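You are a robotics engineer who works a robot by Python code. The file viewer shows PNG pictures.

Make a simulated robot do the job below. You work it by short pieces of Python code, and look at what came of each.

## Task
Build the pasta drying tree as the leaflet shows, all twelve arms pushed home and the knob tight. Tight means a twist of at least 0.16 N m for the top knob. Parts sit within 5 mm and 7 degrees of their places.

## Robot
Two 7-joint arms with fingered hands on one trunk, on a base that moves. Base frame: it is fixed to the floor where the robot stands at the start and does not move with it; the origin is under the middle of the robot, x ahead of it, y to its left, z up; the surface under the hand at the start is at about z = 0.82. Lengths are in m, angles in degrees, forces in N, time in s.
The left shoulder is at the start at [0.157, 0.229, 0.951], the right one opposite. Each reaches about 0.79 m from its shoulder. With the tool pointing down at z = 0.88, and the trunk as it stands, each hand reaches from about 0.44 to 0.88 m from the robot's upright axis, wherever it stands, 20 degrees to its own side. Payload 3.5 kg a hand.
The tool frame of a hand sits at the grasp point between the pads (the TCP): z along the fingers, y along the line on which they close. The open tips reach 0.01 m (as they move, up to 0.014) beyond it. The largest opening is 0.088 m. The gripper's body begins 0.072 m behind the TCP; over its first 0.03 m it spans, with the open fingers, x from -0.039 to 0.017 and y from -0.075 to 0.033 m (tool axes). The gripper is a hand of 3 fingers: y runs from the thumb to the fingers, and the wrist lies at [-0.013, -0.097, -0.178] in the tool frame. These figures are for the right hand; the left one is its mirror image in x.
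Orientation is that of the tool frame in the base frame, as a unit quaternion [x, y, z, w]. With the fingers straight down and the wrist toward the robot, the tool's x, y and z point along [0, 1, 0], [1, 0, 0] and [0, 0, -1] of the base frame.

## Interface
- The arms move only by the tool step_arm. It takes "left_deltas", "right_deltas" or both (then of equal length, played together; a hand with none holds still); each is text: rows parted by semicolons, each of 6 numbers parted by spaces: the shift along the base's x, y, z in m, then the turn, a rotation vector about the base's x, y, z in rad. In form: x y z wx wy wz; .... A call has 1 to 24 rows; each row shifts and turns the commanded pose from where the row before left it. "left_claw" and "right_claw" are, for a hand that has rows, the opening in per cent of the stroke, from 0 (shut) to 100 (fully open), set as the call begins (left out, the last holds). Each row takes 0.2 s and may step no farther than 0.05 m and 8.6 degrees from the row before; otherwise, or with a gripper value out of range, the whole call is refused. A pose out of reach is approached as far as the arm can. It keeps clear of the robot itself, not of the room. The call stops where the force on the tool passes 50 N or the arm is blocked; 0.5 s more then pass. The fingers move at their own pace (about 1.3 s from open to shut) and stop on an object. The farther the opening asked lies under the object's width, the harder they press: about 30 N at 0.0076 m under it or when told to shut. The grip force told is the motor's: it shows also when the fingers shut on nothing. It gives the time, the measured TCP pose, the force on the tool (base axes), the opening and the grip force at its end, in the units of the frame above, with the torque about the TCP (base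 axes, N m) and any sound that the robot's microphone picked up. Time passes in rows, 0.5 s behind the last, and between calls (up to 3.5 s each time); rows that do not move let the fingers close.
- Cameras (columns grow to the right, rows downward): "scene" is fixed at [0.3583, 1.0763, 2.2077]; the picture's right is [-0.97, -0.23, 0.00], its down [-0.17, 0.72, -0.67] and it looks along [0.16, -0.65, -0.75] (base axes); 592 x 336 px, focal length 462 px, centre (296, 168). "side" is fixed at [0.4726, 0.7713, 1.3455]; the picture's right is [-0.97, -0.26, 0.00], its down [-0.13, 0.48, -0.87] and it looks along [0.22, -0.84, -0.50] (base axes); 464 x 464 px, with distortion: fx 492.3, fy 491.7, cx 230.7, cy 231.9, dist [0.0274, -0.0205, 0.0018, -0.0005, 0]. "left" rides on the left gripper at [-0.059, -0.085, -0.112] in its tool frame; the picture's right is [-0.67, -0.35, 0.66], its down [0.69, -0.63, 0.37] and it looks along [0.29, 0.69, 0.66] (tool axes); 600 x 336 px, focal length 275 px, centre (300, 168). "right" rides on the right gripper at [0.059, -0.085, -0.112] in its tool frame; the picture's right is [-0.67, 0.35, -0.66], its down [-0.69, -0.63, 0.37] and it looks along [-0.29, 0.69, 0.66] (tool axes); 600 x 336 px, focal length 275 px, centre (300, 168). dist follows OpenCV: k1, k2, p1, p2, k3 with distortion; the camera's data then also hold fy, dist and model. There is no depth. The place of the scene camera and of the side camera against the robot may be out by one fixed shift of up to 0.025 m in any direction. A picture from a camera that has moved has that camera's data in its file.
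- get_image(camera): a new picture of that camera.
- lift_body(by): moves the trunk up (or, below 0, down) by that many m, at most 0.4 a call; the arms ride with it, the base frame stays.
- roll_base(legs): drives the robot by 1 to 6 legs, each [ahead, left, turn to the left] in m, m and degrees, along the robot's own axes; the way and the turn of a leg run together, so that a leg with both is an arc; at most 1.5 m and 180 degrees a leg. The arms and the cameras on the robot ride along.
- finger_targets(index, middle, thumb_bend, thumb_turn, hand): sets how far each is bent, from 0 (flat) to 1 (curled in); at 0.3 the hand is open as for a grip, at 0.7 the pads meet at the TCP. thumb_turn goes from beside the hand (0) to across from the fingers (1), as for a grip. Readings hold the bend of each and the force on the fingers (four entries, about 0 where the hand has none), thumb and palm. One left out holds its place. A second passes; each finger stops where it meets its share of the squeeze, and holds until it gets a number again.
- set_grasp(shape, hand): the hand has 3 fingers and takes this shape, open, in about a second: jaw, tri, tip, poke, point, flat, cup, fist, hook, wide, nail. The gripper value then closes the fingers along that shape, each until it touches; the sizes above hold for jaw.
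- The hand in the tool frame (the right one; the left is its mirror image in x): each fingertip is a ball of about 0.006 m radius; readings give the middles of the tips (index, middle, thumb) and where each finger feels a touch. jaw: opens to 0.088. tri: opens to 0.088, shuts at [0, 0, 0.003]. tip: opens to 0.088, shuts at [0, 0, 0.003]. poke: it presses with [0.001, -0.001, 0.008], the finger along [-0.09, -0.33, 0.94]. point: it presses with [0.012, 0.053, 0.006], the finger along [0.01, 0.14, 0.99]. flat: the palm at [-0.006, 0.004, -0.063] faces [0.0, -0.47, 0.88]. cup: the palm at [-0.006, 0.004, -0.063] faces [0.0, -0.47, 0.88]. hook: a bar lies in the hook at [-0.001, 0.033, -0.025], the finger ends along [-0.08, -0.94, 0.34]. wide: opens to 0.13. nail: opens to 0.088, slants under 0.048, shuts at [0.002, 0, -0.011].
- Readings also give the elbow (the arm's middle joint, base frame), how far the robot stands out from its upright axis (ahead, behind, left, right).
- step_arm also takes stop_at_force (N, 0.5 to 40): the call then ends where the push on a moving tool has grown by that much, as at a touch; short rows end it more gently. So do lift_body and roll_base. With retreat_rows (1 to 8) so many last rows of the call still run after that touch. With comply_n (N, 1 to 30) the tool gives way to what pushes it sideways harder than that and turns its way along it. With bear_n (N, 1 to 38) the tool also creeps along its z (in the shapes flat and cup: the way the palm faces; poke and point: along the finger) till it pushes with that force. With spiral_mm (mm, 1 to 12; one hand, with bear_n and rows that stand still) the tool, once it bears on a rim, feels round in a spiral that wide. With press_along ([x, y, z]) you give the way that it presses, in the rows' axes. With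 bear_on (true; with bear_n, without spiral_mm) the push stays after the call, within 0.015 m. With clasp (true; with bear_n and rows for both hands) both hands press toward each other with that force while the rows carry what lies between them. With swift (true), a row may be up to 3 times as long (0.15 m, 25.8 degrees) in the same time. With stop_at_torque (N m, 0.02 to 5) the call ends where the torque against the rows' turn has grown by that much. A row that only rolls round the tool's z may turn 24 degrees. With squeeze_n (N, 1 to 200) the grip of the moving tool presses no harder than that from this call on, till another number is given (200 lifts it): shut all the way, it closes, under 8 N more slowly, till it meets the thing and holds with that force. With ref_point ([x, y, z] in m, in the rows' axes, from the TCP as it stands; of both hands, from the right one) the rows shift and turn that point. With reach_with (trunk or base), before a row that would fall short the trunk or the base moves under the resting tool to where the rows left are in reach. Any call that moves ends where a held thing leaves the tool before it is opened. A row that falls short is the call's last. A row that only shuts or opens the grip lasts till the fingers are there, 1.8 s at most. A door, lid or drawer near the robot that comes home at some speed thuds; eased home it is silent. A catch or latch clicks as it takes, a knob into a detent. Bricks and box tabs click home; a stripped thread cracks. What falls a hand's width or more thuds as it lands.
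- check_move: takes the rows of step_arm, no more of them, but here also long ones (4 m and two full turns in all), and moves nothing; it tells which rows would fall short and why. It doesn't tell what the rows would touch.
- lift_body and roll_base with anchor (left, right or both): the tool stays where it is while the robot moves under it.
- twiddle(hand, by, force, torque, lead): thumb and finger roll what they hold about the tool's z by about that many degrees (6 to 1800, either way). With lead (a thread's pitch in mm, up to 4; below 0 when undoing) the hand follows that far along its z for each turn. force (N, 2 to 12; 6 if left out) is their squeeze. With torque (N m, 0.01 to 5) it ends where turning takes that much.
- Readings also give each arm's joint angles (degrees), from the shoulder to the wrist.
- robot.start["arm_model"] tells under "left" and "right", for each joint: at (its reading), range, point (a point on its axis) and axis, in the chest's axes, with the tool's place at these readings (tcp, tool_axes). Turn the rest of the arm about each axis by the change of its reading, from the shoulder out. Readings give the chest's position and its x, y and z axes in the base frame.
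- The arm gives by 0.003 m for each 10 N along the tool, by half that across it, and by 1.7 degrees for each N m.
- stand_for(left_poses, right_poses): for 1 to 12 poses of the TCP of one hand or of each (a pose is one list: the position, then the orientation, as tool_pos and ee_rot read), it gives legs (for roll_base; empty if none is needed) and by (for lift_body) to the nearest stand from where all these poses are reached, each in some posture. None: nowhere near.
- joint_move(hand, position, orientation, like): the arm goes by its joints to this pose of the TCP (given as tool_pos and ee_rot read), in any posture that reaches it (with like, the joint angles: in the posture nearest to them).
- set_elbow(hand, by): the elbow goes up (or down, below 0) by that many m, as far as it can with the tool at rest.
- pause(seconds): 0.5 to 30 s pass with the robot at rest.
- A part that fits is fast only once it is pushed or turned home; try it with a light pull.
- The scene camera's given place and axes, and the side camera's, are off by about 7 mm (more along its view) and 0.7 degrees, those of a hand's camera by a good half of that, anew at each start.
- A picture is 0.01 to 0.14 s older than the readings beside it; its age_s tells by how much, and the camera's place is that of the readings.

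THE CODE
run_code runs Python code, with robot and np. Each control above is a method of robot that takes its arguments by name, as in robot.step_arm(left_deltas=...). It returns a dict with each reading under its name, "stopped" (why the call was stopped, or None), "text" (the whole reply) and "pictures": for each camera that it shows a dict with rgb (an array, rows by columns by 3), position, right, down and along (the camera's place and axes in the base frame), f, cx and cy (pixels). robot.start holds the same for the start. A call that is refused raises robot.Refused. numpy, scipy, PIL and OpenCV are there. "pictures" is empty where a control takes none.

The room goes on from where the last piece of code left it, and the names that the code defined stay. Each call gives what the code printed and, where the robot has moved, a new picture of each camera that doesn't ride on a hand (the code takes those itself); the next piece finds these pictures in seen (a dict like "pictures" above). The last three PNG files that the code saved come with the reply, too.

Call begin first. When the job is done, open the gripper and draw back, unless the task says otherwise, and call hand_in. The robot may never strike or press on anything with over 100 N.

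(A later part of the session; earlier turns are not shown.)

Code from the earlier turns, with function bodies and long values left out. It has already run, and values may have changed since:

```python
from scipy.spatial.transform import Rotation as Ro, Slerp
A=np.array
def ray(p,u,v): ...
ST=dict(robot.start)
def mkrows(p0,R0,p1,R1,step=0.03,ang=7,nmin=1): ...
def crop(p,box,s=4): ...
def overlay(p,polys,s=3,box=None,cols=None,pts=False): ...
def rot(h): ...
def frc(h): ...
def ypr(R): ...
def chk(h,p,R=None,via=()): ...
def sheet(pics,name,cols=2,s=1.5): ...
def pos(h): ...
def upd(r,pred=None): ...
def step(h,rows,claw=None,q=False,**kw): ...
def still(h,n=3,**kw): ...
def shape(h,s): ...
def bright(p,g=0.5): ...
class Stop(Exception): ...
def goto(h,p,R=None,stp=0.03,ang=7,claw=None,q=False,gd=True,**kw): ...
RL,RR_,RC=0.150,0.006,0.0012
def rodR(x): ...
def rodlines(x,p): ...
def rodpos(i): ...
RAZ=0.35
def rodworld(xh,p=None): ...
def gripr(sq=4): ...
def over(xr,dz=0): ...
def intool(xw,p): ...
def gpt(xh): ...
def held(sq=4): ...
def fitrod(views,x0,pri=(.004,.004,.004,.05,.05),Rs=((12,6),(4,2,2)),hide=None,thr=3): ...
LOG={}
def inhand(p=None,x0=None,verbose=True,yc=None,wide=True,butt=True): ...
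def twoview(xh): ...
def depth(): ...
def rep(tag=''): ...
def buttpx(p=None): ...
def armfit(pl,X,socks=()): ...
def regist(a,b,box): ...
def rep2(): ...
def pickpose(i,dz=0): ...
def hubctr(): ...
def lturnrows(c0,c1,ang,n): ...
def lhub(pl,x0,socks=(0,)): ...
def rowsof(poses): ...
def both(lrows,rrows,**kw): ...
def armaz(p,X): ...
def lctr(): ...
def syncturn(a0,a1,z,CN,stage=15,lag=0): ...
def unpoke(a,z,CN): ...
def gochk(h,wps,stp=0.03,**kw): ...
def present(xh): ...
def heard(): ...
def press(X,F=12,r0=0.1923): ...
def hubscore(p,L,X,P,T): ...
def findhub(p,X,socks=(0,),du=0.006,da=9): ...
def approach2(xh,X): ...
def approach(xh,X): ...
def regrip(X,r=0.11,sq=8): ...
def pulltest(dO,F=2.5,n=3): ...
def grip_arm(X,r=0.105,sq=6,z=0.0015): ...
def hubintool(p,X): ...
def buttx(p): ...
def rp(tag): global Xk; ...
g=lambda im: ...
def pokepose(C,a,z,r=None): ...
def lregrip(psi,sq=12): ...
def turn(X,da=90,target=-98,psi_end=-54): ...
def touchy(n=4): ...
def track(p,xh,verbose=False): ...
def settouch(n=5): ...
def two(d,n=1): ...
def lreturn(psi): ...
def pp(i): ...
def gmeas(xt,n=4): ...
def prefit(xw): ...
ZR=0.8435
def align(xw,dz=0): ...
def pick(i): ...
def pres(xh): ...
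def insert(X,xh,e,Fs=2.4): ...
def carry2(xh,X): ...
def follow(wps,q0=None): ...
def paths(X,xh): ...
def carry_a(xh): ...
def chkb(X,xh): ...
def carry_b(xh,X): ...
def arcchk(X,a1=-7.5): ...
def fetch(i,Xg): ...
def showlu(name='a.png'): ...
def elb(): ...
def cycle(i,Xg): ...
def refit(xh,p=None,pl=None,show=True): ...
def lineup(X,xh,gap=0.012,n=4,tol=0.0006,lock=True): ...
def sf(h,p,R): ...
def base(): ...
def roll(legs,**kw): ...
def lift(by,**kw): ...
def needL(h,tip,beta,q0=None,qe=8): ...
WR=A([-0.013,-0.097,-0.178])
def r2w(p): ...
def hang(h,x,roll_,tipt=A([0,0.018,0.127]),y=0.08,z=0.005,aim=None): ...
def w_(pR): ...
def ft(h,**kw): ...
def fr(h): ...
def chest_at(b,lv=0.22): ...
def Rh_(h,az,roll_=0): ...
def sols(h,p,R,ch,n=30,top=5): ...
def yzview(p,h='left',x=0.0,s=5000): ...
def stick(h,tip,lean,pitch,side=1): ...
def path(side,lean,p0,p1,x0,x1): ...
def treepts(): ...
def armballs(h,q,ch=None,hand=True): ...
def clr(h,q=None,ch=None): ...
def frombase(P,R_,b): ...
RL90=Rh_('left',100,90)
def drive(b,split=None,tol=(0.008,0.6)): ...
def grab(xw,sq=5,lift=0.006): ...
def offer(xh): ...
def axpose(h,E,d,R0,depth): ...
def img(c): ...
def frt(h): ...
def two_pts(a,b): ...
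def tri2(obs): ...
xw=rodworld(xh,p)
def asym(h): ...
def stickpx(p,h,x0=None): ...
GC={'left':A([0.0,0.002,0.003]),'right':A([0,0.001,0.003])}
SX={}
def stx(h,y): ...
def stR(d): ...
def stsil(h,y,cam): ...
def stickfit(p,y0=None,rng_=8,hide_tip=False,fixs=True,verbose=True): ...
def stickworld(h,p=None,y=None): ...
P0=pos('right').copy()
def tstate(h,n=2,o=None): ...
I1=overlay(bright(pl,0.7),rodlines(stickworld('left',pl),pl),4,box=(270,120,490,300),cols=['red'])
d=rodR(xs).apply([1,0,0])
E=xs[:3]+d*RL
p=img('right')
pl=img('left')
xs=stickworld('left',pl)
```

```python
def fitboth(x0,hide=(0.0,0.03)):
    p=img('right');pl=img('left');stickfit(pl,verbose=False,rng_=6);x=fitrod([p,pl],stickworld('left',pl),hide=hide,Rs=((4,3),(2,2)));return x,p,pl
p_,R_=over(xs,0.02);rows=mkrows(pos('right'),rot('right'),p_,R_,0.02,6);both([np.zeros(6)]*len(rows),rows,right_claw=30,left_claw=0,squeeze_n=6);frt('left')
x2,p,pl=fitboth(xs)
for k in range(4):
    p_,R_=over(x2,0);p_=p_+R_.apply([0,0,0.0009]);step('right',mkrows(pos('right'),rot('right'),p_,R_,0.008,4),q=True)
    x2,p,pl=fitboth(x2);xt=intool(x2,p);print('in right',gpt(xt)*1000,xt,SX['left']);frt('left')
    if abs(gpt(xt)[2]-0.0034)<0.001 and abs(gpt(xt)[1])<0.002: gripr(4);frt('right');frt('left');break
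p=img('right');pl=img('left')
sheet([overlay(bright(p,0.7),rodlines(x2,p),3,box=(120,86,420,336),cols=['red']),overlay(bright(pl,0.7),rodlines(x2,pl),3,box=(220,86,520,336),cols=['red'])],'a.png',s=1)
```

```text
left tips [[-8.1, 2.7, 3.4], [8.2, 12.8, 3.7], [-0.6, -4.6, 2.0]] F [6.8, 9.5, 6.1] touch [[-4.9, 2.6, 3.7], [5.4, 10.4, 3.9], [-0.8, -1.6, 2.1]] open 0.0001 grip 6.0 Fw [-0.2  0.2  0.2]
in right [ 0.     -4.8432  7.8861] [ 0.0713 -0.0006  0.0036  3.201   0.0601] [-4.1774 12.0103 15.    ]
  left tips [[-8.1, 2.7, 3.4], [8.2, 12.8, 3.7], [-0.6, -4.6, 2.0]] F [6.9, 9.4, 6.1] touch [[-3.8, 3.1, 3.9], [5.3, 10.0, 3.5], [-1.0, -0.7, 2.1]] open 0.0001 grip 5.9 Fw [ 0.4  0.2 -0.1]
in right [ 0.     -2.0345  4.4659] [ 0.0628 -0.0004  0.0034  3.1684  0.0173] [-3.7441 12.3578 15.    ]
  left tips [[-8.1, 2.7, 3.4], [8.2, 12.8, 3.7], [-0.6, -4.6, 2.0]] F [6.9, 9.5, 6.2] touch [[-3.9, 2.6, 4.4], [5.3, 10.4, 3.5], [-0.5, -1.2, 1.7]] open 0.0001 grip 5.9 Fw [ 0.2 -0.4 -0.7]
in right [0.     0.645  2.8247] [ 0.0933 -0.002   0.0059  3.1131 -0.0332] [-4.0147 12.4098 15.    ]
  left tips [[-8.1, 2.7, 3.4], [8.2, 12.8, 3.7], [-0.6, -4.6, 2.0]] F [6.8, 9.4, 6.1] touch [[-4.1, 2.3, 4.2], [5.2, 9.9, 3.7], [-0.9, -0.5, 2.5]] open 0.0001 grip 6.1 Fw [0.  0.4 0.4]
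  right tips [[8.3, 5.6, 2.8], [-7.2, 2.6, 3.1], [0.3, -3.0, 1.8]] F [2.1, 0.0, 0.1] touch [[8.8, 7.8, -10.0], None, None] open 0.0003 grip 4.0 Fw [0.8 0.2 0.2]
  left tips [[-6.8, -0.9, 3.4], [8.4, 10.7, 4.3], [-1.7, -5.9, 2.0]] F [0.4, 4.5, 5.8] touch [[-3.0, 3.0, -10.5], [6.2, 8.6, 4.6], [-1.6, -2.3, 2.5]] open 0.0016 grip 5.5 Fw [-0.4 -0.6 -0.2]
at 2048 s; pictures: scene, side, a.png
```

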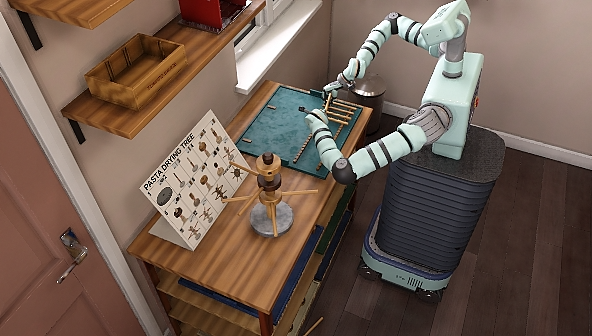

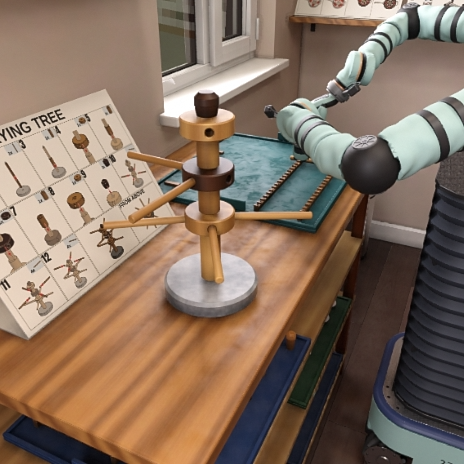

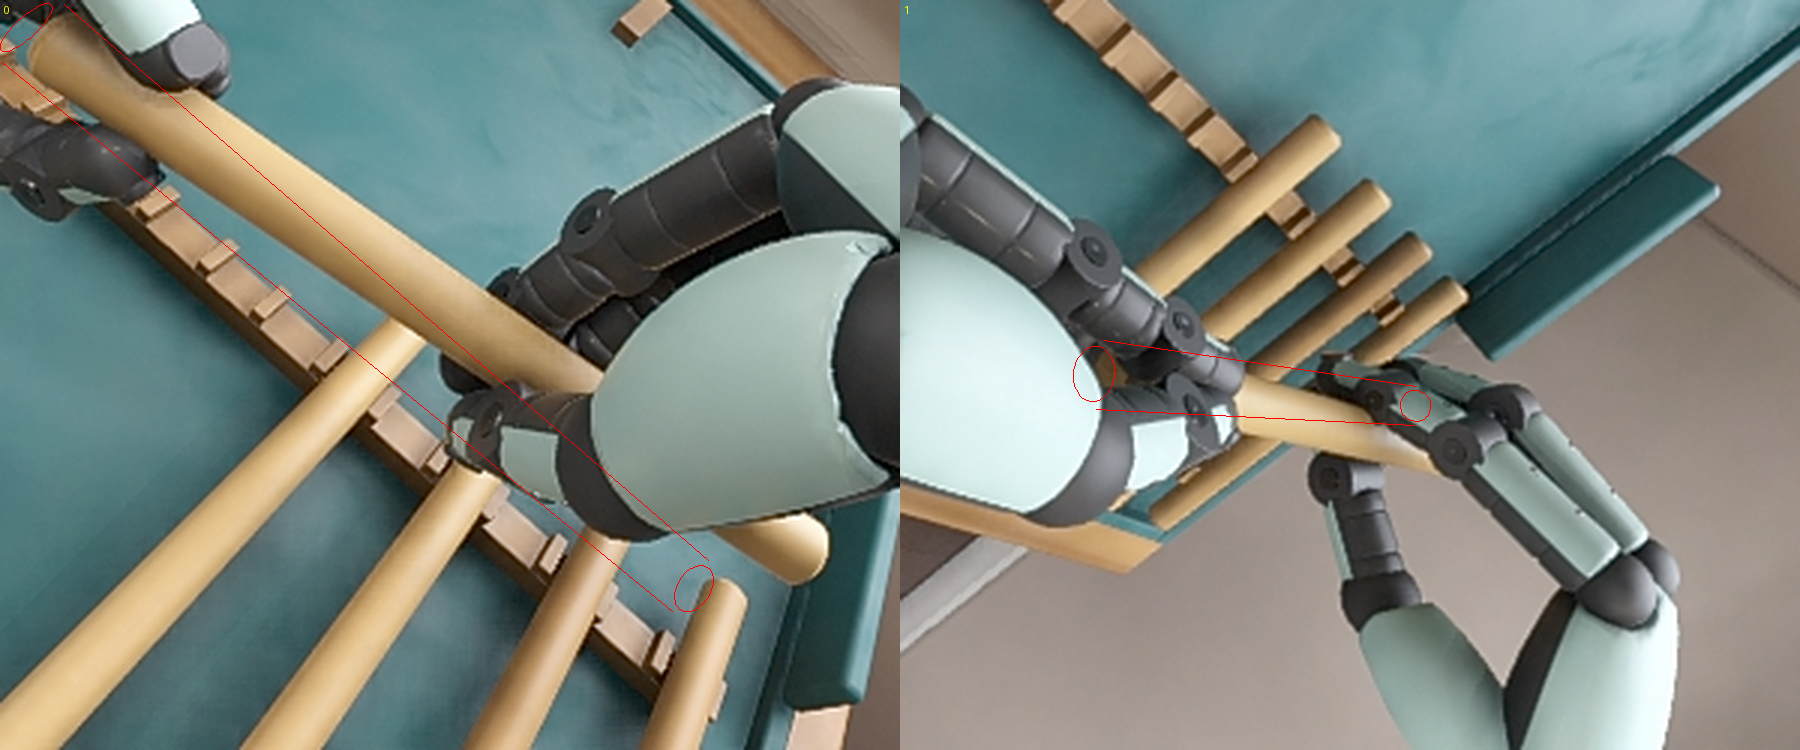

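```python
still('left',3,claw=16,q=True);upd(robot.pause(seconds=0.5));frt('left');frt('right')
p=img('right');pl=img('left')
sheet([crop(bright(p,0.7),(90,56,420,336),3),crop(bright(pl,0.7),(220,56,520,336),3)],'a.png',s=1)
```

```text
left tips [[-7.1, 12.9, 3.1], [7.7, 12.8, 2.9], [0.3, -13.6, 3.0]] F [0.1, 0.1, 0.1] touch None open 0.0137 grip 0.0 Fw [-0.4  0.1 -1. ]
  right tips [[7.7, 5.6, 3.1], [-7.2, 2.6, 3.1], [0.3, -3.0, 1.8]] F [0.0, 0.1, 0.1] touch None open 0.0003 grip 4.1 Fw [-0.7 -1.1 -0.1]
at 2050 s; pictures: scene, side, a.png
```

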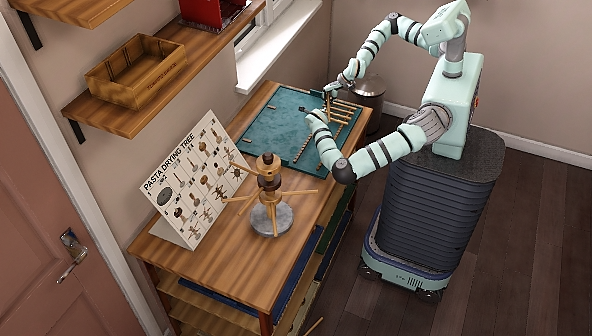

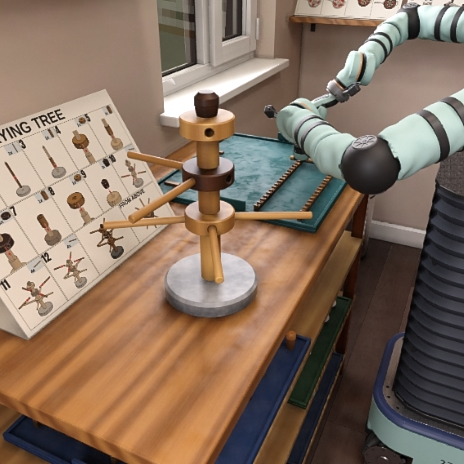

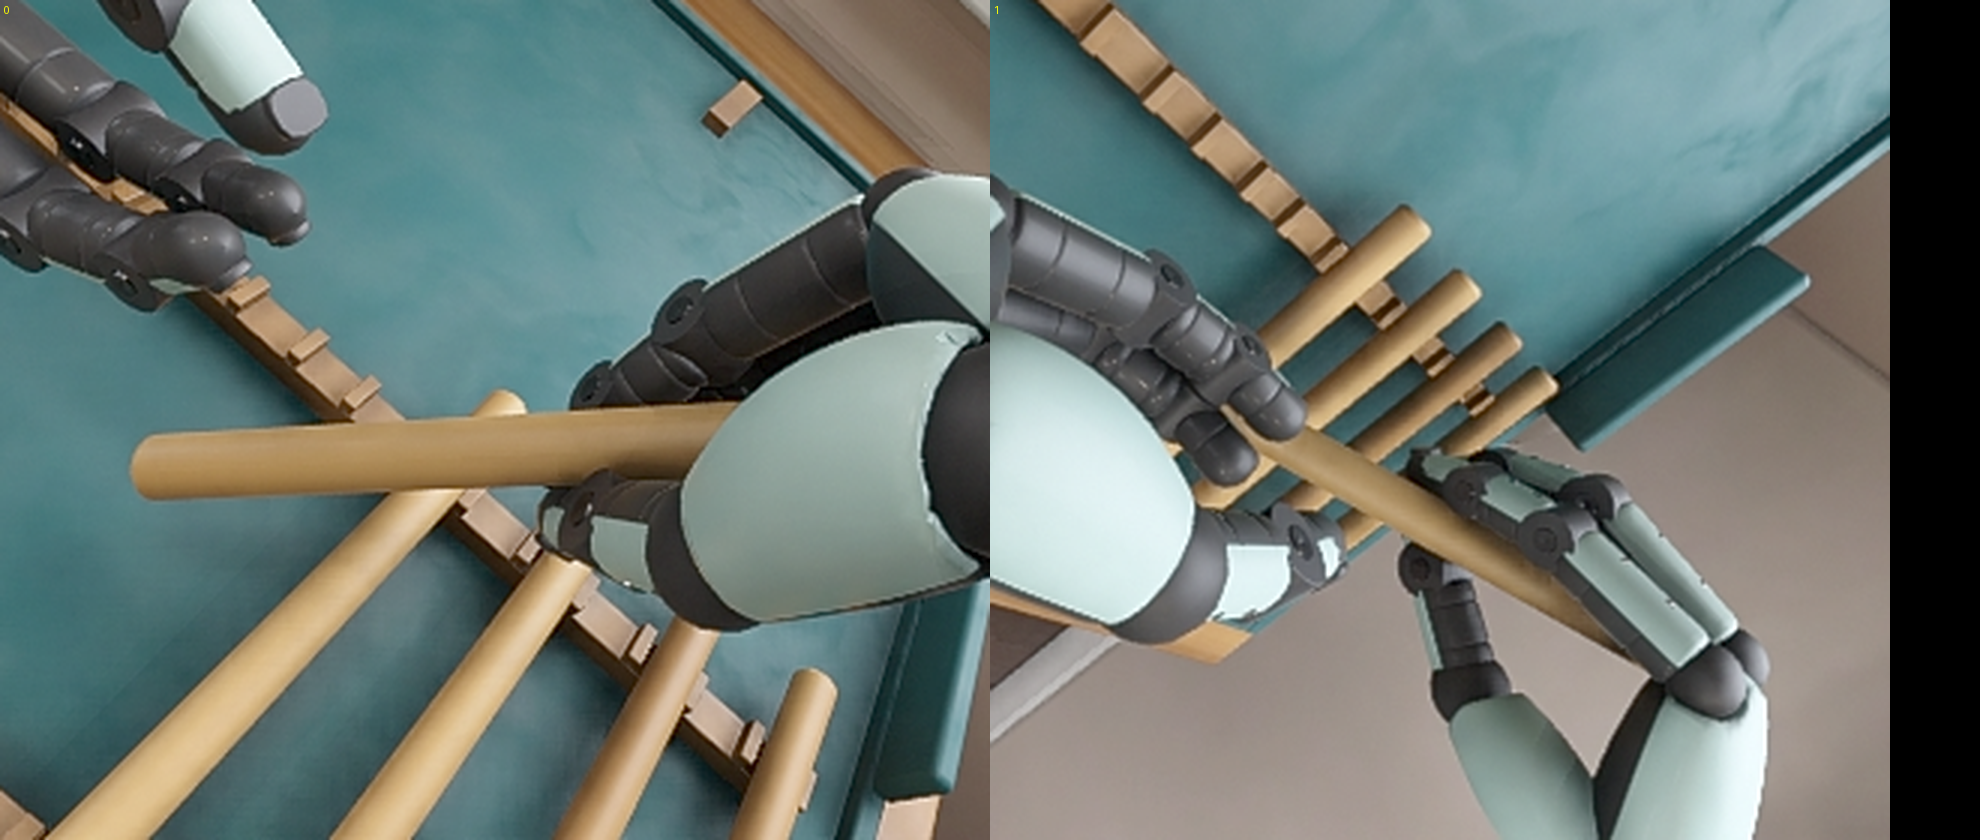

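```python
def planeof(p_,a,b):
    n=np.cross(ray(p_,*a),ray(p_,*b));return n/np.linalg.norm(n)
n1=planeof(p,(90+140/3,56+467/3),(90+700/3,56+440/3));n2=planeof(pl,(220+(1290-990)/3,56+450/3),(220+(1600-990)/3,56+620/3))
d=np.cross(n1,n2);d/=np.linalg.norm(d);d*=np.sign(d[2]);r_=ray(p,90+138/3,56+467/3);t=((pl['position']-p['position'])@n2)/(r_@n2);E=p['position']+t*r_;print(E,d,np.degrees(np.arccos(abs(n1@n2))),pos('right'),ypr(rot('right')))
x3=fitrod([p,pl],two_pts(E,E+d),hide=(0.075,0.15),Rs=((5,3),(2,2)));print(x3,x3[:3]+rodR(x3).apply([RL,0,0]));xt=intool(x3,p);print(xt,rodR(xt).apply([1,0,0]))
p2=img('right');ps=img('scene')
sheet([overlay(bright(p2,0.7),rodlines(x3,p),2,box=(90,56,420,336),cols=['red']),overlay(bright(pl,0.7),rodlines(x3,pl),2,box=(220,56,520,336),cols=['red']),crop(ps,(290,60,390,150),6)],'a.png',s=1,cols=3)
```

```text
[ 0.6441 -0.3219  0.8592] [ 0.3579 -0.6711  0.6493] 67.28081357634252 [ 0.6748 -0.3857  0.9006] [ 8.7 -0.3 13.3]
[ 0.6457 -0.3233  0.8586 -1.0838  0.7088] [ 0.699  -0.4239  0.9563]
[ 0.0547 -0.0195  0.056   2.7098 -0.9233] [-0.5479  0.2524 -0.7976]
at 2050 s; pictures: a.png
```

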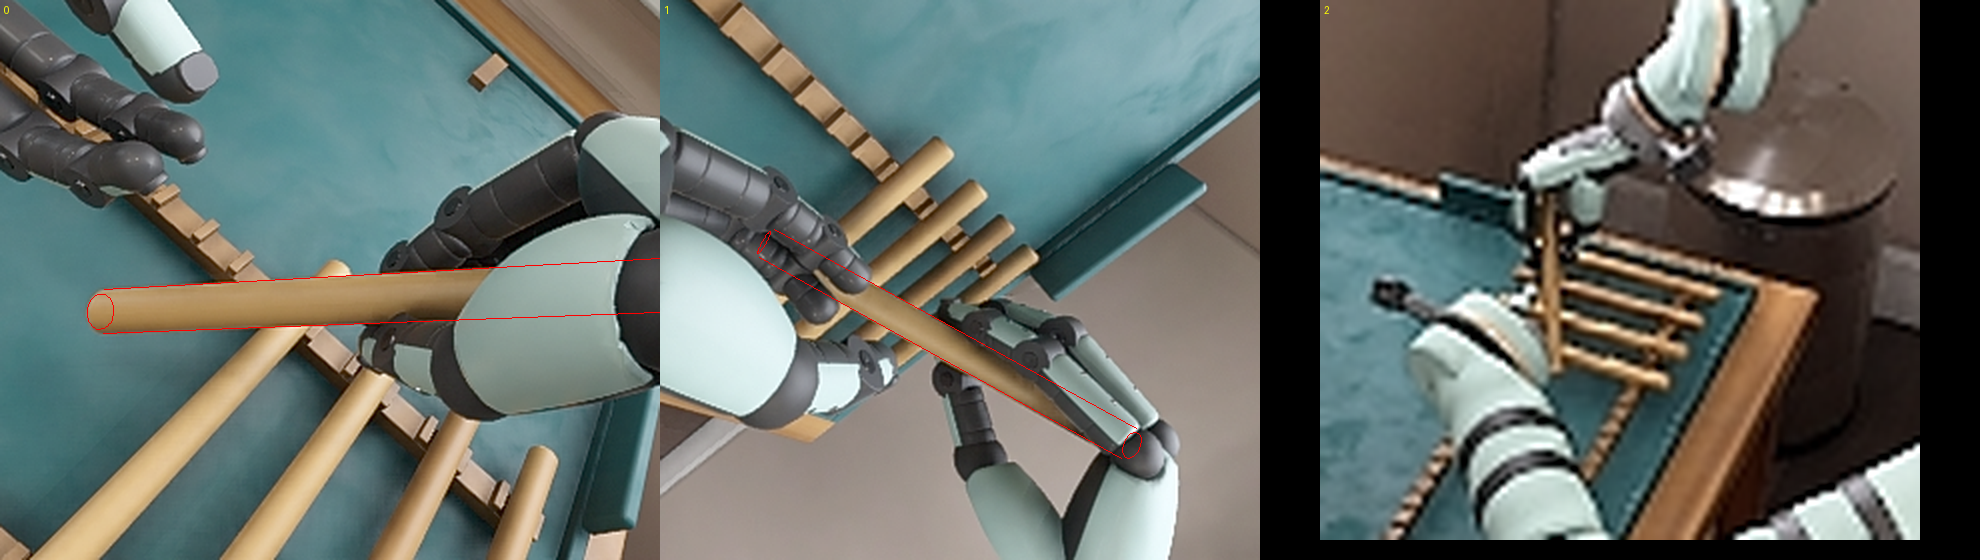

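```python
gochk('left',[(pos('left')+[-0.02,0.03,0.02],rot('left')),(A([0.58,-0.12,1.04]),RL90)],stp=0.02);print(clr('left'))
def rodgoal(xt,tgt):
    """hand pose putting in-hand rod xt on world rod pose tgt by a yaw and a pitch from the present hand pose"""
    xw=rodworld(xt);Q=rodR(tgt)*rodR(xw).inv();R_=Q*rot('right');return tgt[:3]-R_.apply(xt[:3]),R_
tg=np.r_[rodpos(7),0,0];W=[]
for dz,el,az in[(0.02,40,-62),(0.02,40,-30),(0.02,35,0),(0.02,15,0),(0.02,3,0)]:
    W.append(rodgoal(xt,np.r_[(tg[:3]+[0,0.036,dz]) if az==0 else [0.6457 if az<-50 else 0.6,-0.31,0.866],np.radians(az),np.radians(el)]))
for w in W: print(w[0].round(3),(w[0]+w[1].apply(WR)).round(3),w[1].apply([0,0,1]).round(2))
print(chk('right',*W[-1],via=W[:-1]))
```

```text
(np.float64(0.122), np.float64(0.147))
[ 0.675 -0.373  0.907] [ 0.588 -0.442  1.077] [-0.04  0.24 -0.97]
[ 0.658 -0.348  0.907] [ 0.621 -0.453  1.077] [-0.16  0.18 -0.97]
[ 0.644 -0.294  0.899] [ 0.679 -0.404  1.066] [-0.31  0.08 -0.95]
[ 0.652 -0.294  0.872] [ 0.742 -0.404  1.017] [-0.62  0.08 -0.78]
[ 0.652 -0.294  0.855] [ 0.77  -0.404  0.978] [-0.77  0.08 -0.64]
every row is in reach
at 2055 s; pictures: scene, side
```

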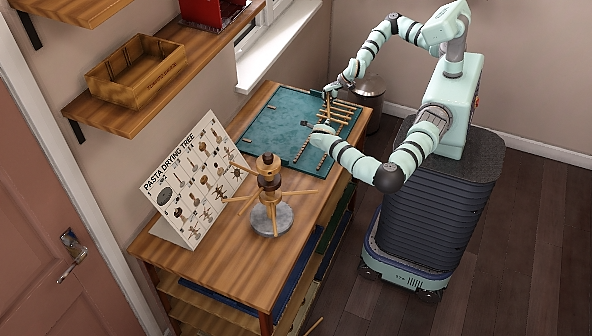

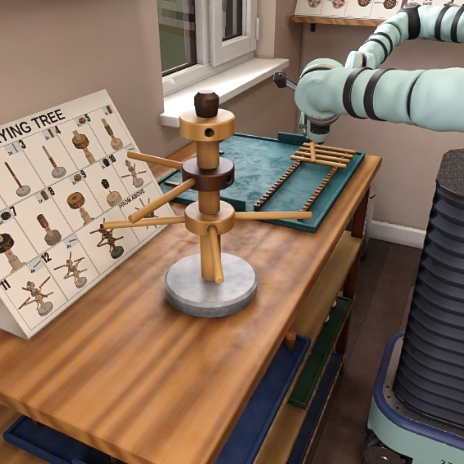

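```python
tg=np.r_[rodpos(5),0,0];W=[]
for P,el,az in[([0.645,-0.30,0.868],40,-62),([0.6,-0.27,0.866],35,-30),(tg[:3]+[0,0,0.02],28,0),(tg[:3]+[0,0,0.02],12,0),(tg[:3]+[0,0,0.02],1,0)]:
    W.append(rodgoal(xt,np.r_[P,np.radians(az),np.radians(el)]))
gochk('right',W,stp=0.012,ang=4)
p=img('right');pl=img('left');xw=rodworld(xt,p);frt('right')
sheet([overlay(bright(p,0.7),rodlines(xw,p),2,box=(60,36,460,336),cols=['red']),overlay(bright(pl,0.7),rodlines(xw,pl),2,box=(200,36,600,336),cols=['red'])],'a.png',s=1.2)
```

```text
right hand would fall short: row 7 (row 7: the arm is stretched; short by 0.007 m and 5.0 degrees; the last pose is in reach with the trunk moved by -0.1 m; with reach_with the robot looks for a place from which the rows are in reach)
Traceback (most recent call last):
  File "code259", line 4, in <module>
    gochk('right',W,stp=0.012,ang=4)
    ~~~~~^^^^^^^^^^^^^^^^^^^^^^^^^^^
  File "code164", line 3, in gochk
    if 'every row' not in t_: print(t_);raise Stop('reach')
                                        ^^^^^^^^^^^^^^^^^^^
Stop: reach
at 2055 s; pictures: scene, side
```

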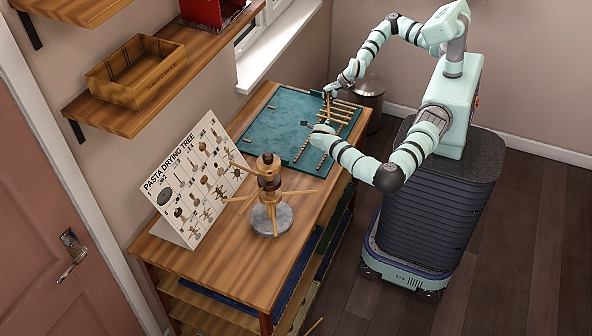

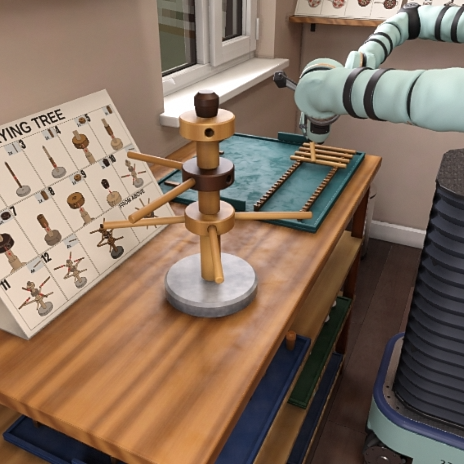

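```python
tg=np.r_[rodpos(6)+[-0.004,0,0],0,0];W=[]
for P,el,az in[([0.645,-0.31,0.868],40,-62),([0.6,-0.295,0.866],35,-30),(tg[:3]+[0,0,0.02],28,0),(tg[:3]+[0,0,0.016],14,0),(tg[:3]+[0,0,0.014],7,0)]:
    W.append(rodgoal(xt,np.r_[P,np.radians(az),np.radians(el)]))
gochk('right',W,stp=0.012,ang=4)
p=img('right');pl=img('left');xw=rodworld(xt,p);frt('right')
sheet([overlay(bright(p,0.7),rodlines(xw,p),2,box=(60,36,460,336),cols=['red']),overlay(bright(pl,0.7),rodlines(xw,pl),2,box=(200,36,600,336),cols=['red'])],'a.png',s=1.2)
```

```text
right tips [[7.7, 5.6, 3.1], [-7.2, 2.6, 3.1], [0.3, -3.0, 1.8]] F [0.0, 0.0, 0.0] touch None open 0.0003 grip 3.4 Fw [-0.4  0.2  0.3]
at 2062 s; pictures: scene, side, a.png
```

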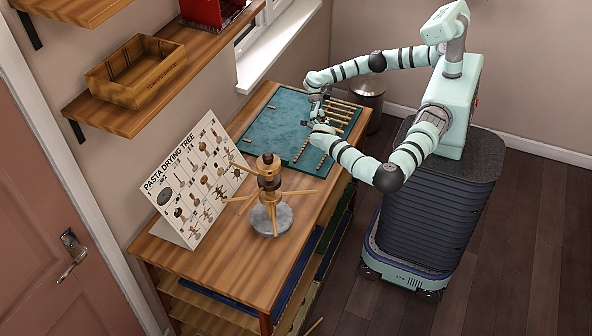

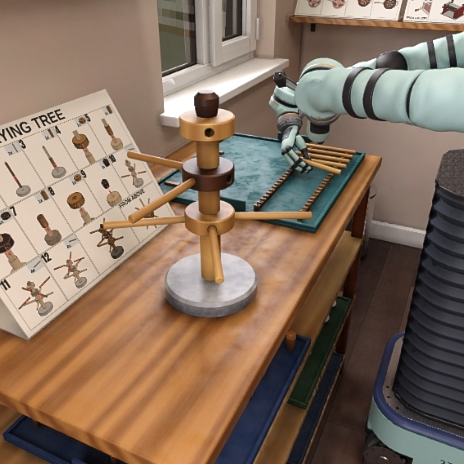

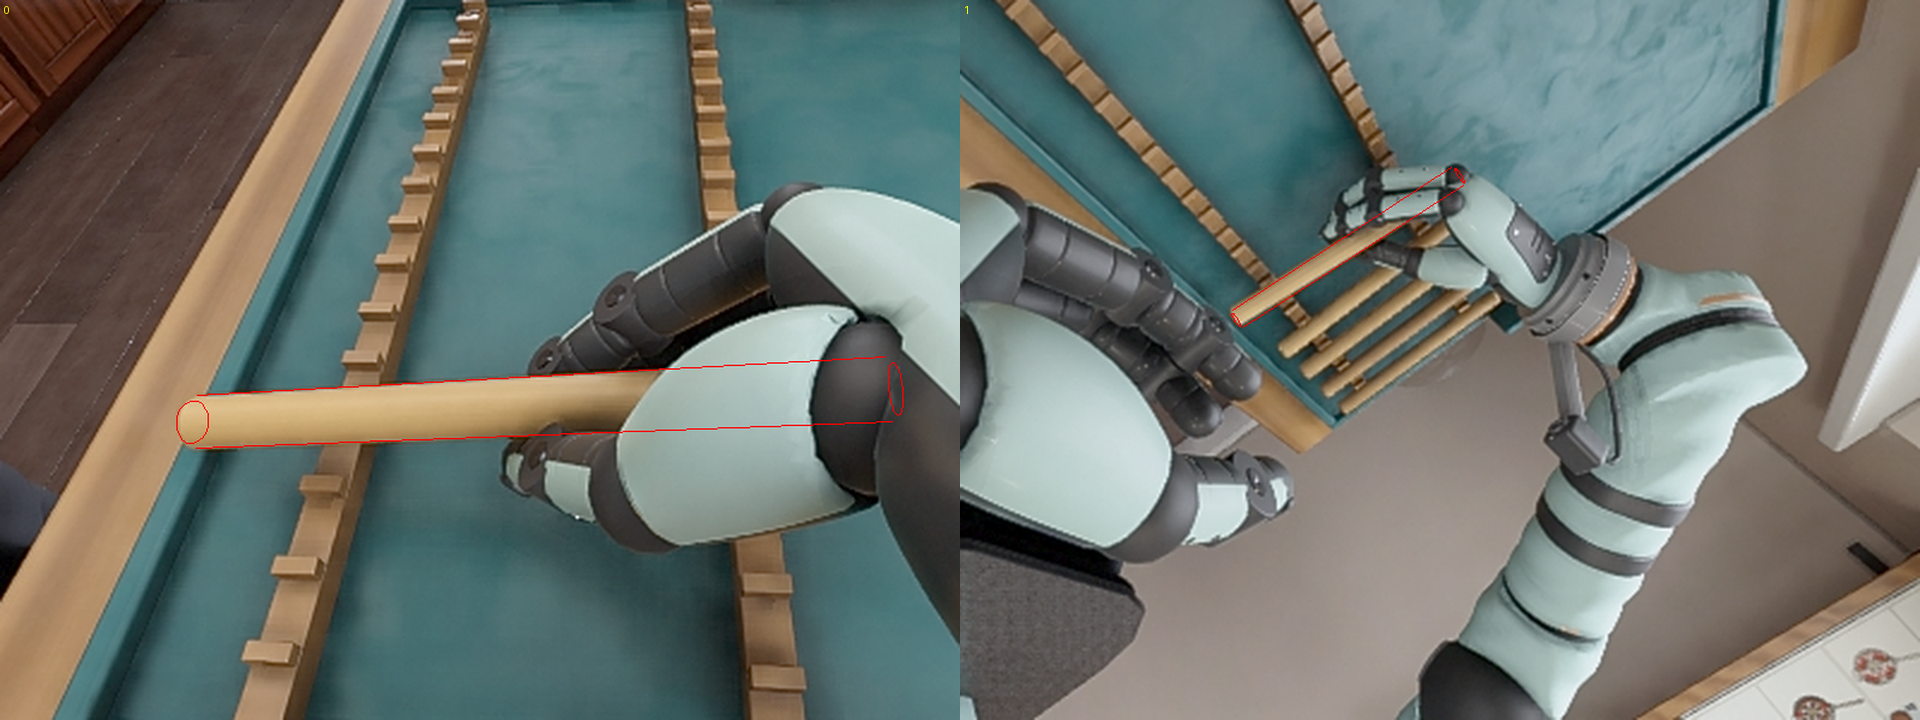

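```python
r=goto('right',pos('right')+[0,0,-0.017],stp=0.003,stop_at_force=2,q=True);print(pos('right'),r['stopped'],frc('right'))
still('right',4,claw=30,q=True);print(heard())
goto('right',pos('right')+[0,0,0.02],stp=0.005,stop_at_force=3,q=True)
p=img('right');pl=img('left');xw=np.r_[rodpos(6),0,0]
sheet([overlay(bright(p,0.7),rodlines(xw,p),2,box=(60,36,460,336),cols=['red']),overlay(bright(pl,0.7),rodlines(xw,pl),2,box=(200,36,600,336),cols=['red'])],'a.png',s=1.2)
```

```text
right t=2064 pos [ 0.6491 -0.293   0.8424] ypr [73.5 10.4 45.2] F [0.6 0.1 0.8] T [0.03 0.01 0.  ] open 0.0003 grip 4.2 q [77, 11, -64, 36, 147, -92, 0] STOPPED: stopped in row 6 (right hand): the force on the tool changed by as much as was asked; the commanded pose now lies on the row's line, as far along as the tool got | stops so far: 1
[ 0.6491 -0.293   0.8424] stopped in row 6 (right hand): the force on the tool changed by as much as was asked; the commanded pose now lies on the row's line, as far along as the tool got [0.5896 0.1114 0.8   ]
[]
at 2068 s; pictures: scene, side, a.png
```

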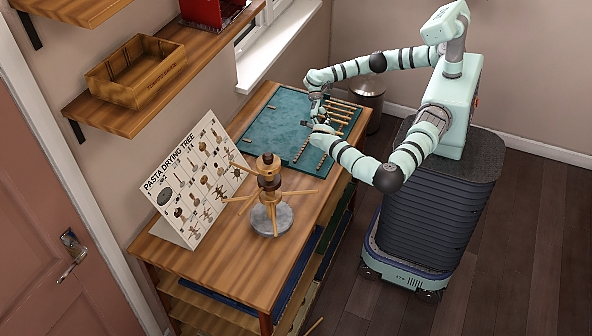

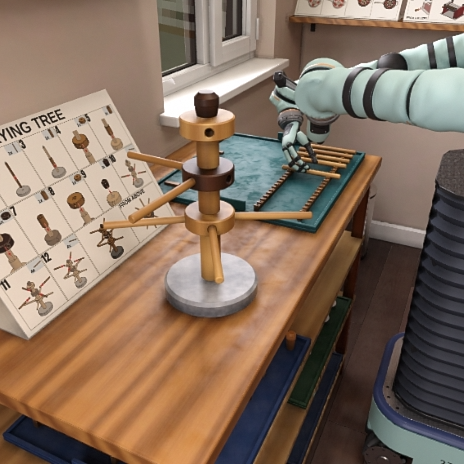

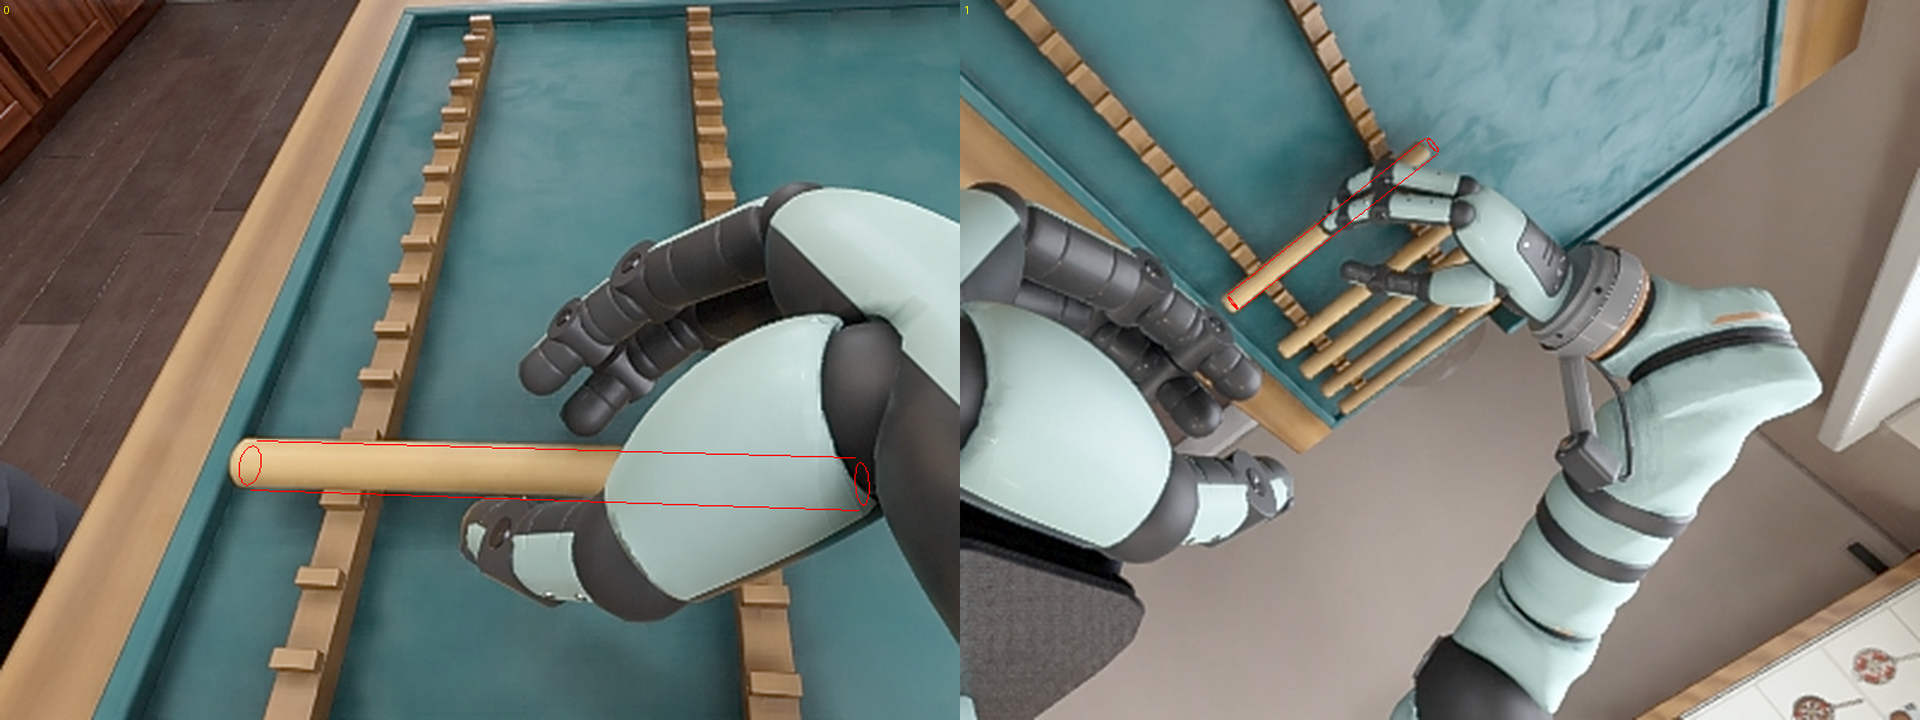

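```python
gochk('right',[(pos('right')+[0,0,0.04],rot('right'))]);elb()
def pickat(P0,az=None):
    xw=np.r_[P0,np.radians(RAZ if az is None else az),0];xw[2]=ZR
    p_,R_=over(xw,0.07);gochk('right',[(p_,R_)])
    if ST['right_shape']!='tri': shape('right','tri')
    still('right',3,claw=26,q=True)
    p_,R_=over(xw,0.022);gochk('right',[(p_,R_)],stp=0.02,stop_at_force=4)
    x_,xt,er=prefit(xw);print('  rod off mm',((x_[:3]-xw[:3])*1000).round(1),np.degrees(x_[3]).round(2),er)
    if np.abs(x_[:3]-xw[:3]).max()>0.004: raise Stop('rod moved')
    p_,R_=over(x_,0);r=goto('right',p_,R_,stp=0.005,stop_at_force=2.5,q=True)
    if r['stopped']: raise Stop('touch')
    xh,yc=grab(x_);LOG['xf']=xh[0];LOG['yc']=yc;return xh
def tasym(h,n=3):
    t,_=tstate(h,n);return None if t is None else t[0,1]-t[1,1],t
def takeleft(xh,depth=0.015,sq=7):
    xw=rodworld(xh,LOG['ih']);d=rodR(xw).apply([1,0,0]);off=np.zeros(3)
    gochk('left',[axpose('left',xw[:3],d,RL90,-0.025)],stp=0.025)
    for k in range(4):
        p=img('right');xh,q=inhand(p,xh,yc=LOG['yc'],wide=False,verbose=False);xw=rodworld(xh,p);d=rodR(xw).apply([1,0,0])
        P,R_=axpose('left',xw[:3],d,RL90,depth);goto('left',P+R_.apply(off),R_,stp=0.01,stop_at_force=2.5,q=True)
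        still('left',1,claw=0,squeeze_n=4,q=True);still('left',2,claw=0,squeeze_n=4,q=True);a,t=tasym('left');print('  left asym',a,None if t is None else t.round(1).tolist(),'right z %.1f'%(gpt(xh)[2]*1000))
        if a is not None and abs(a+0.5)<1.8: still('left',2,claw=0,squeeze_n=sq,q=True);return xh
        if not held(4): raise Stop('right hold')
        still('left',2,claw=24,q=True);off[0]-=0 if a is None else (a+0.5)*0.00035
    raise Stop('asym')
still('left',2,claw=30,q=True)
PH=A([0.68,-0.37,0.925])
xh=pickat(rodpos(6)+[-0.004,0.001,0]);xh=offer(xh);xh=takeleft(xh)
still('right',2,claw=40,q=True);frt('left');t,_=tstate('left',3);print(t)
GC['left']=A([0,(t[2,1]+5.8)/1000,0.003]);pl=img('left');stickfit(pl,[0,0,15]);xs=stickworld('left',pl);p=img('right')
sheet([overlay(bright(pl,0.7),rodlines(xs,pl),4,box=(270,120,490,300),cols=['red']),overlay(bright(p,0.7),rodlines(xs,p),2,box=(0,0,440,336),cols=['red'])],'a.png',s=1)
```

```text
elbow [ 0.41 -0.68  1.07] [ 79.  18. -60.  50. 145. -95.  12.]
  elbow [ 0.42 -0.68  1.1 ] [ 87.  21. -81.  50. 163. -85.   2.]
  rod off mm [-0.1 -1.4 -0. ] 0.4 [0.29, 0.07]
  before closing: off mm [0.5 1.9 0.7] ends [0.57, 0.73]
  before closing: off mm [-0.6  0.7  0.1] ends [0.48, 0.54]
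  grip: TCP z 0.8470 touch z [3.6 3.8 3.4] yc 1.1 image z 3.2 tip [74.6  1.7  4.2] az,el [ 0.5 -0.7] [0.24, 0.12] [2.4, 3.2, 5.7]
  before closing: off mm [ 0.1  1.1 -0.4] ends [0.48, 0.41]
  grip: TCP z 0.8466 touch z [2.8 3.  2.9] yc 1.0 image z 2.4 tip [75.4  1.3  2.9] az,el [ 0.3 -0.4] [0.15, 0.19] [2.2, 2.8, 5.3]
  before closing: off mm [ 0.1  1.2 -1. ] ends [0.5, 0.41]
  before closing: off mm [-0.7 -0.  -0.3] ends [0.59, 0.44]
  grip: TCP z 0.8474 touch z [4.4 3.  1.3] yc -2.0 image z 3.1 tip [74.6 -1.8  4. ] az,el [ 0.2 -0.6] [0.09, 0.13] [3.8, 2.0, 4.7]
  grip: TCP z 0.8532 touch z [3.2 4.5 1.5] yc -2.4 image z 3.0 tip [74.2 -6.1  0.2] az,el [-2.9  2.2] [0.12, 0.04] [2.8, 1.6, 4.4]
in hand: tip [74.3 -6.5  0.4] grip yz [-2.2  3.3] az,el -3.31 2.24 ends [0.08, 0.08] scores 35.0 17.3 5.3
  left asym -2.966666666666666 [[-3.2, 4.0, 3.0], [6.5, 7.0, 3.9], [2.1, -4.2, 3.0]] right z 3.8
  left asym -1.0666666666666664 [[-3.1, 4.1, 3.7], [4.6, 5.2, 4.2], [0.4, -5.5, 2.8]] right z 3.7
  left tips [[-7.1, 3.8, 2.6], [7.5, 9.1, 3.0], [-1.3, -7.5, 3.0]] F [3.1, 5.4, 6.0] touch [[-4.2, 3.2, 4.0], [5.9, 6.3, 3.3], [-0.3, -4.3, 3.0]] open 0.0026 grip 7.0 Fw [ 0.8 -0.4 -0.4]
[[-3.1333  3.2667  2.9   ]
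 [ 5.8333  6.1     3.0667]
 [ 0.0667 -4.2333  3.3   ]]
  stick left tilt x,y -0.2 0.0 tip [ -0.5   1.7 138. ] score 8.8
at 2115 s; pictures: scene, side, a.png
```

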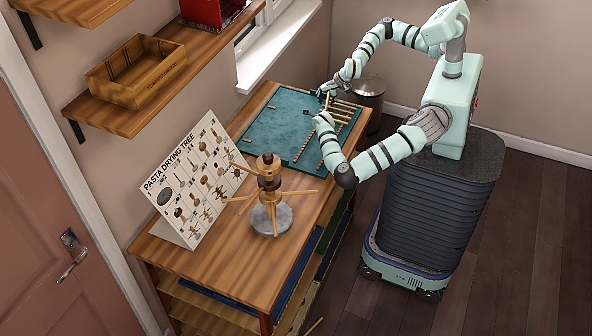

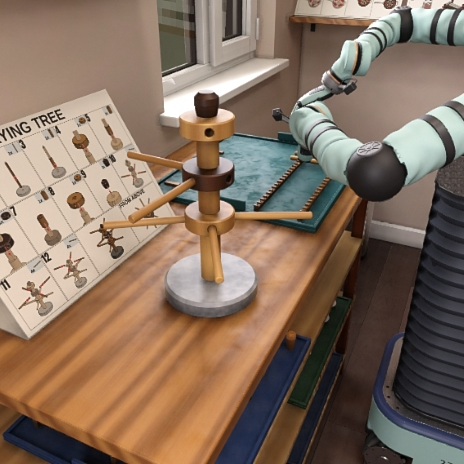

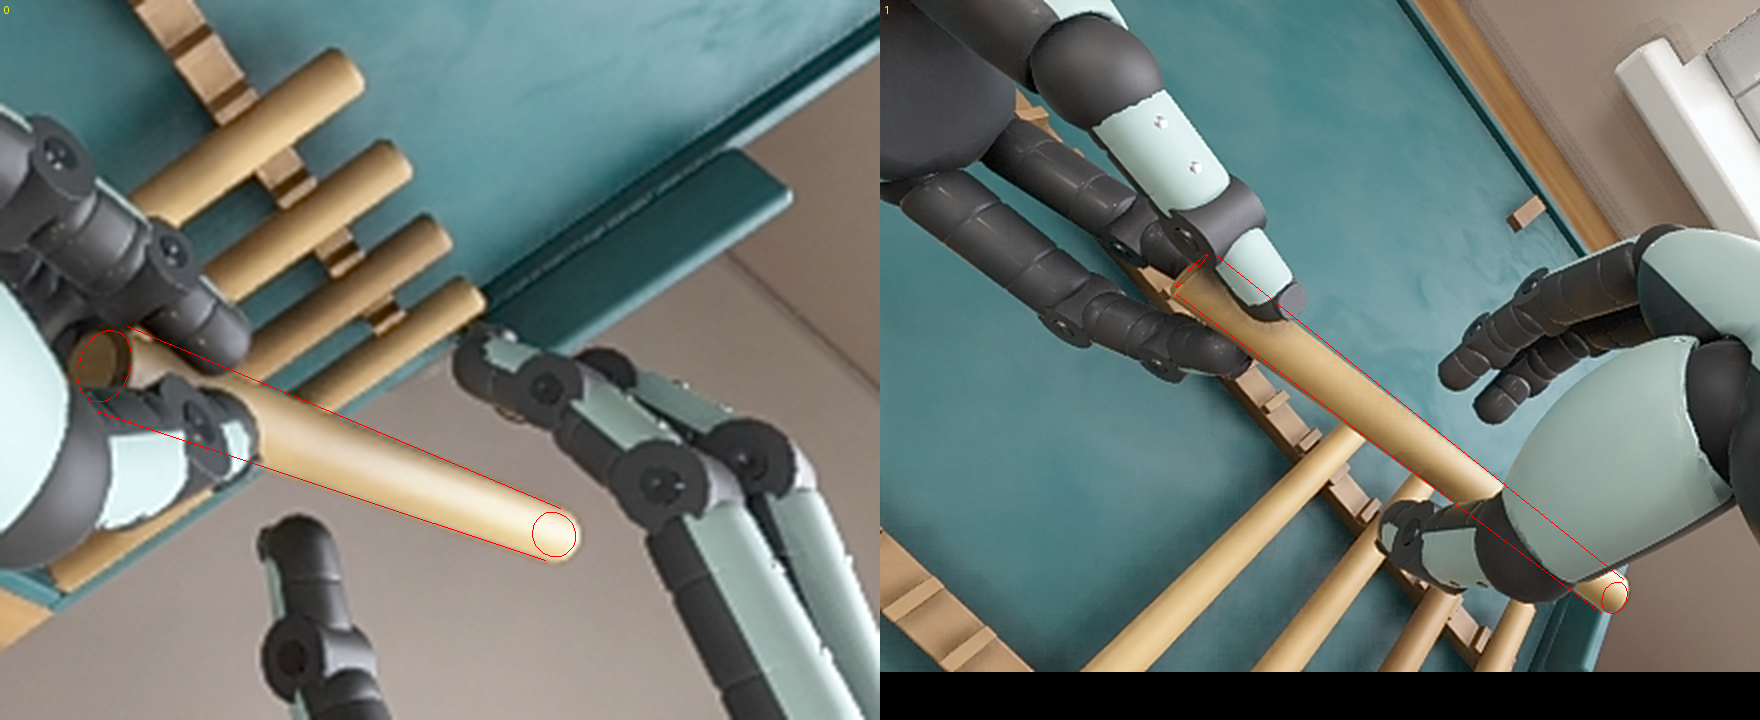

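```python
def penpose(h,E,d,R0,depth,c=(0.002,0.030),beta=8,alpha=0):
    """E: the rod end that goes into the hand, d: from E to the other end. c: (x toward middle finger, y) of the axis at the fingertip plane"""
    s=1 if h=='left' else -1;dt=A([s*np.tan(np.radians(alpha)),np.tan(np.radians(beta)),1]);dt/=np.linalg.norm(dt)
    R_=Ro.align_vectors([d],[R0.apply(dt)])[0]*R0;return A(E)+d*depth-R_.apply([s*c[0],c[1],0.003]),R_
d=rodR(xs).apply([1,0,0]);E=xs[:3]+d*RL;RR90=Rh_('right',np.degrees(xs[3]),90)
P,R_=penpose('right',E,-d,RR90,-0.025,c=(0.002,0.026));P2,_=penpose('right',E,-d,RR90,0.052,c=(0.002,0.026));print(E,P,P2)
W=[(pos('right')+[0,0,0.04],rot('right')),(pos('right')+[0.01,-0.1,0.07],rot('right')),(P+[0,-0.02,0.05],R_),(P,R_)]
print(chk('right',P2,R_,via=W))
gochk('right',W,stp=0.03);print(A(ST['right_joint angles']).round(),clr('right'))
ft('right',index=0.42,middle=0.42,thumb_bend=0.7);still('right',3,q=True);fr('right');frt('left')
p=img('right');pl=img('left');stickfit(pl);xs=stickworld('left',pl)
sheet([overlay(bright(pl,0.7),rodlines(xs,pl),3,box=(270,100,570,336),cols=['red']),overlay(bright(p,0.7),rodlines(xs,p),3,box=(110,100,410,336),cols=['red'])],'a.png',s=1)
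```

```text
[ 0.697  -0.4439  0.9192] [ 0.7067 -0.4738  0.9448] [ 0.6877 -0.3992  0.9442]
every row is in reach
[  57.   45.  -39.   67.  153. -100.  126.] (np.float64(0.593), np.float64(0.043))
  bend [0.42, 0.42, 0.7, 1.0] tips [[5.5, 37.1, 3.4], [-8.6, 36.4, 3.2], [2.4, -4.7, 1.5]] F [0.0, 0.1, 0.1, 0.0, 0.0, 0.0]
  left tips [[-8.7, 3.8, 2.6], [7.3, 9.3, 3.0], [0.5, -8.2, 2.3]] F [2.6, 7.4, 7.4] touch [[-4.6, 2.6, 3.0], [6.5, 6.1, 4.5], [-0.3, -4.0, 1.8]] open 0.0032 grip 6.9 Fw [0.2 0.5 0.2]
  stick left tilt x,y -2.0 -0.3 tip [ -4.7   0.8 137.9] score 9.4
at 2126 s; pictures: scene, side, a.png
```

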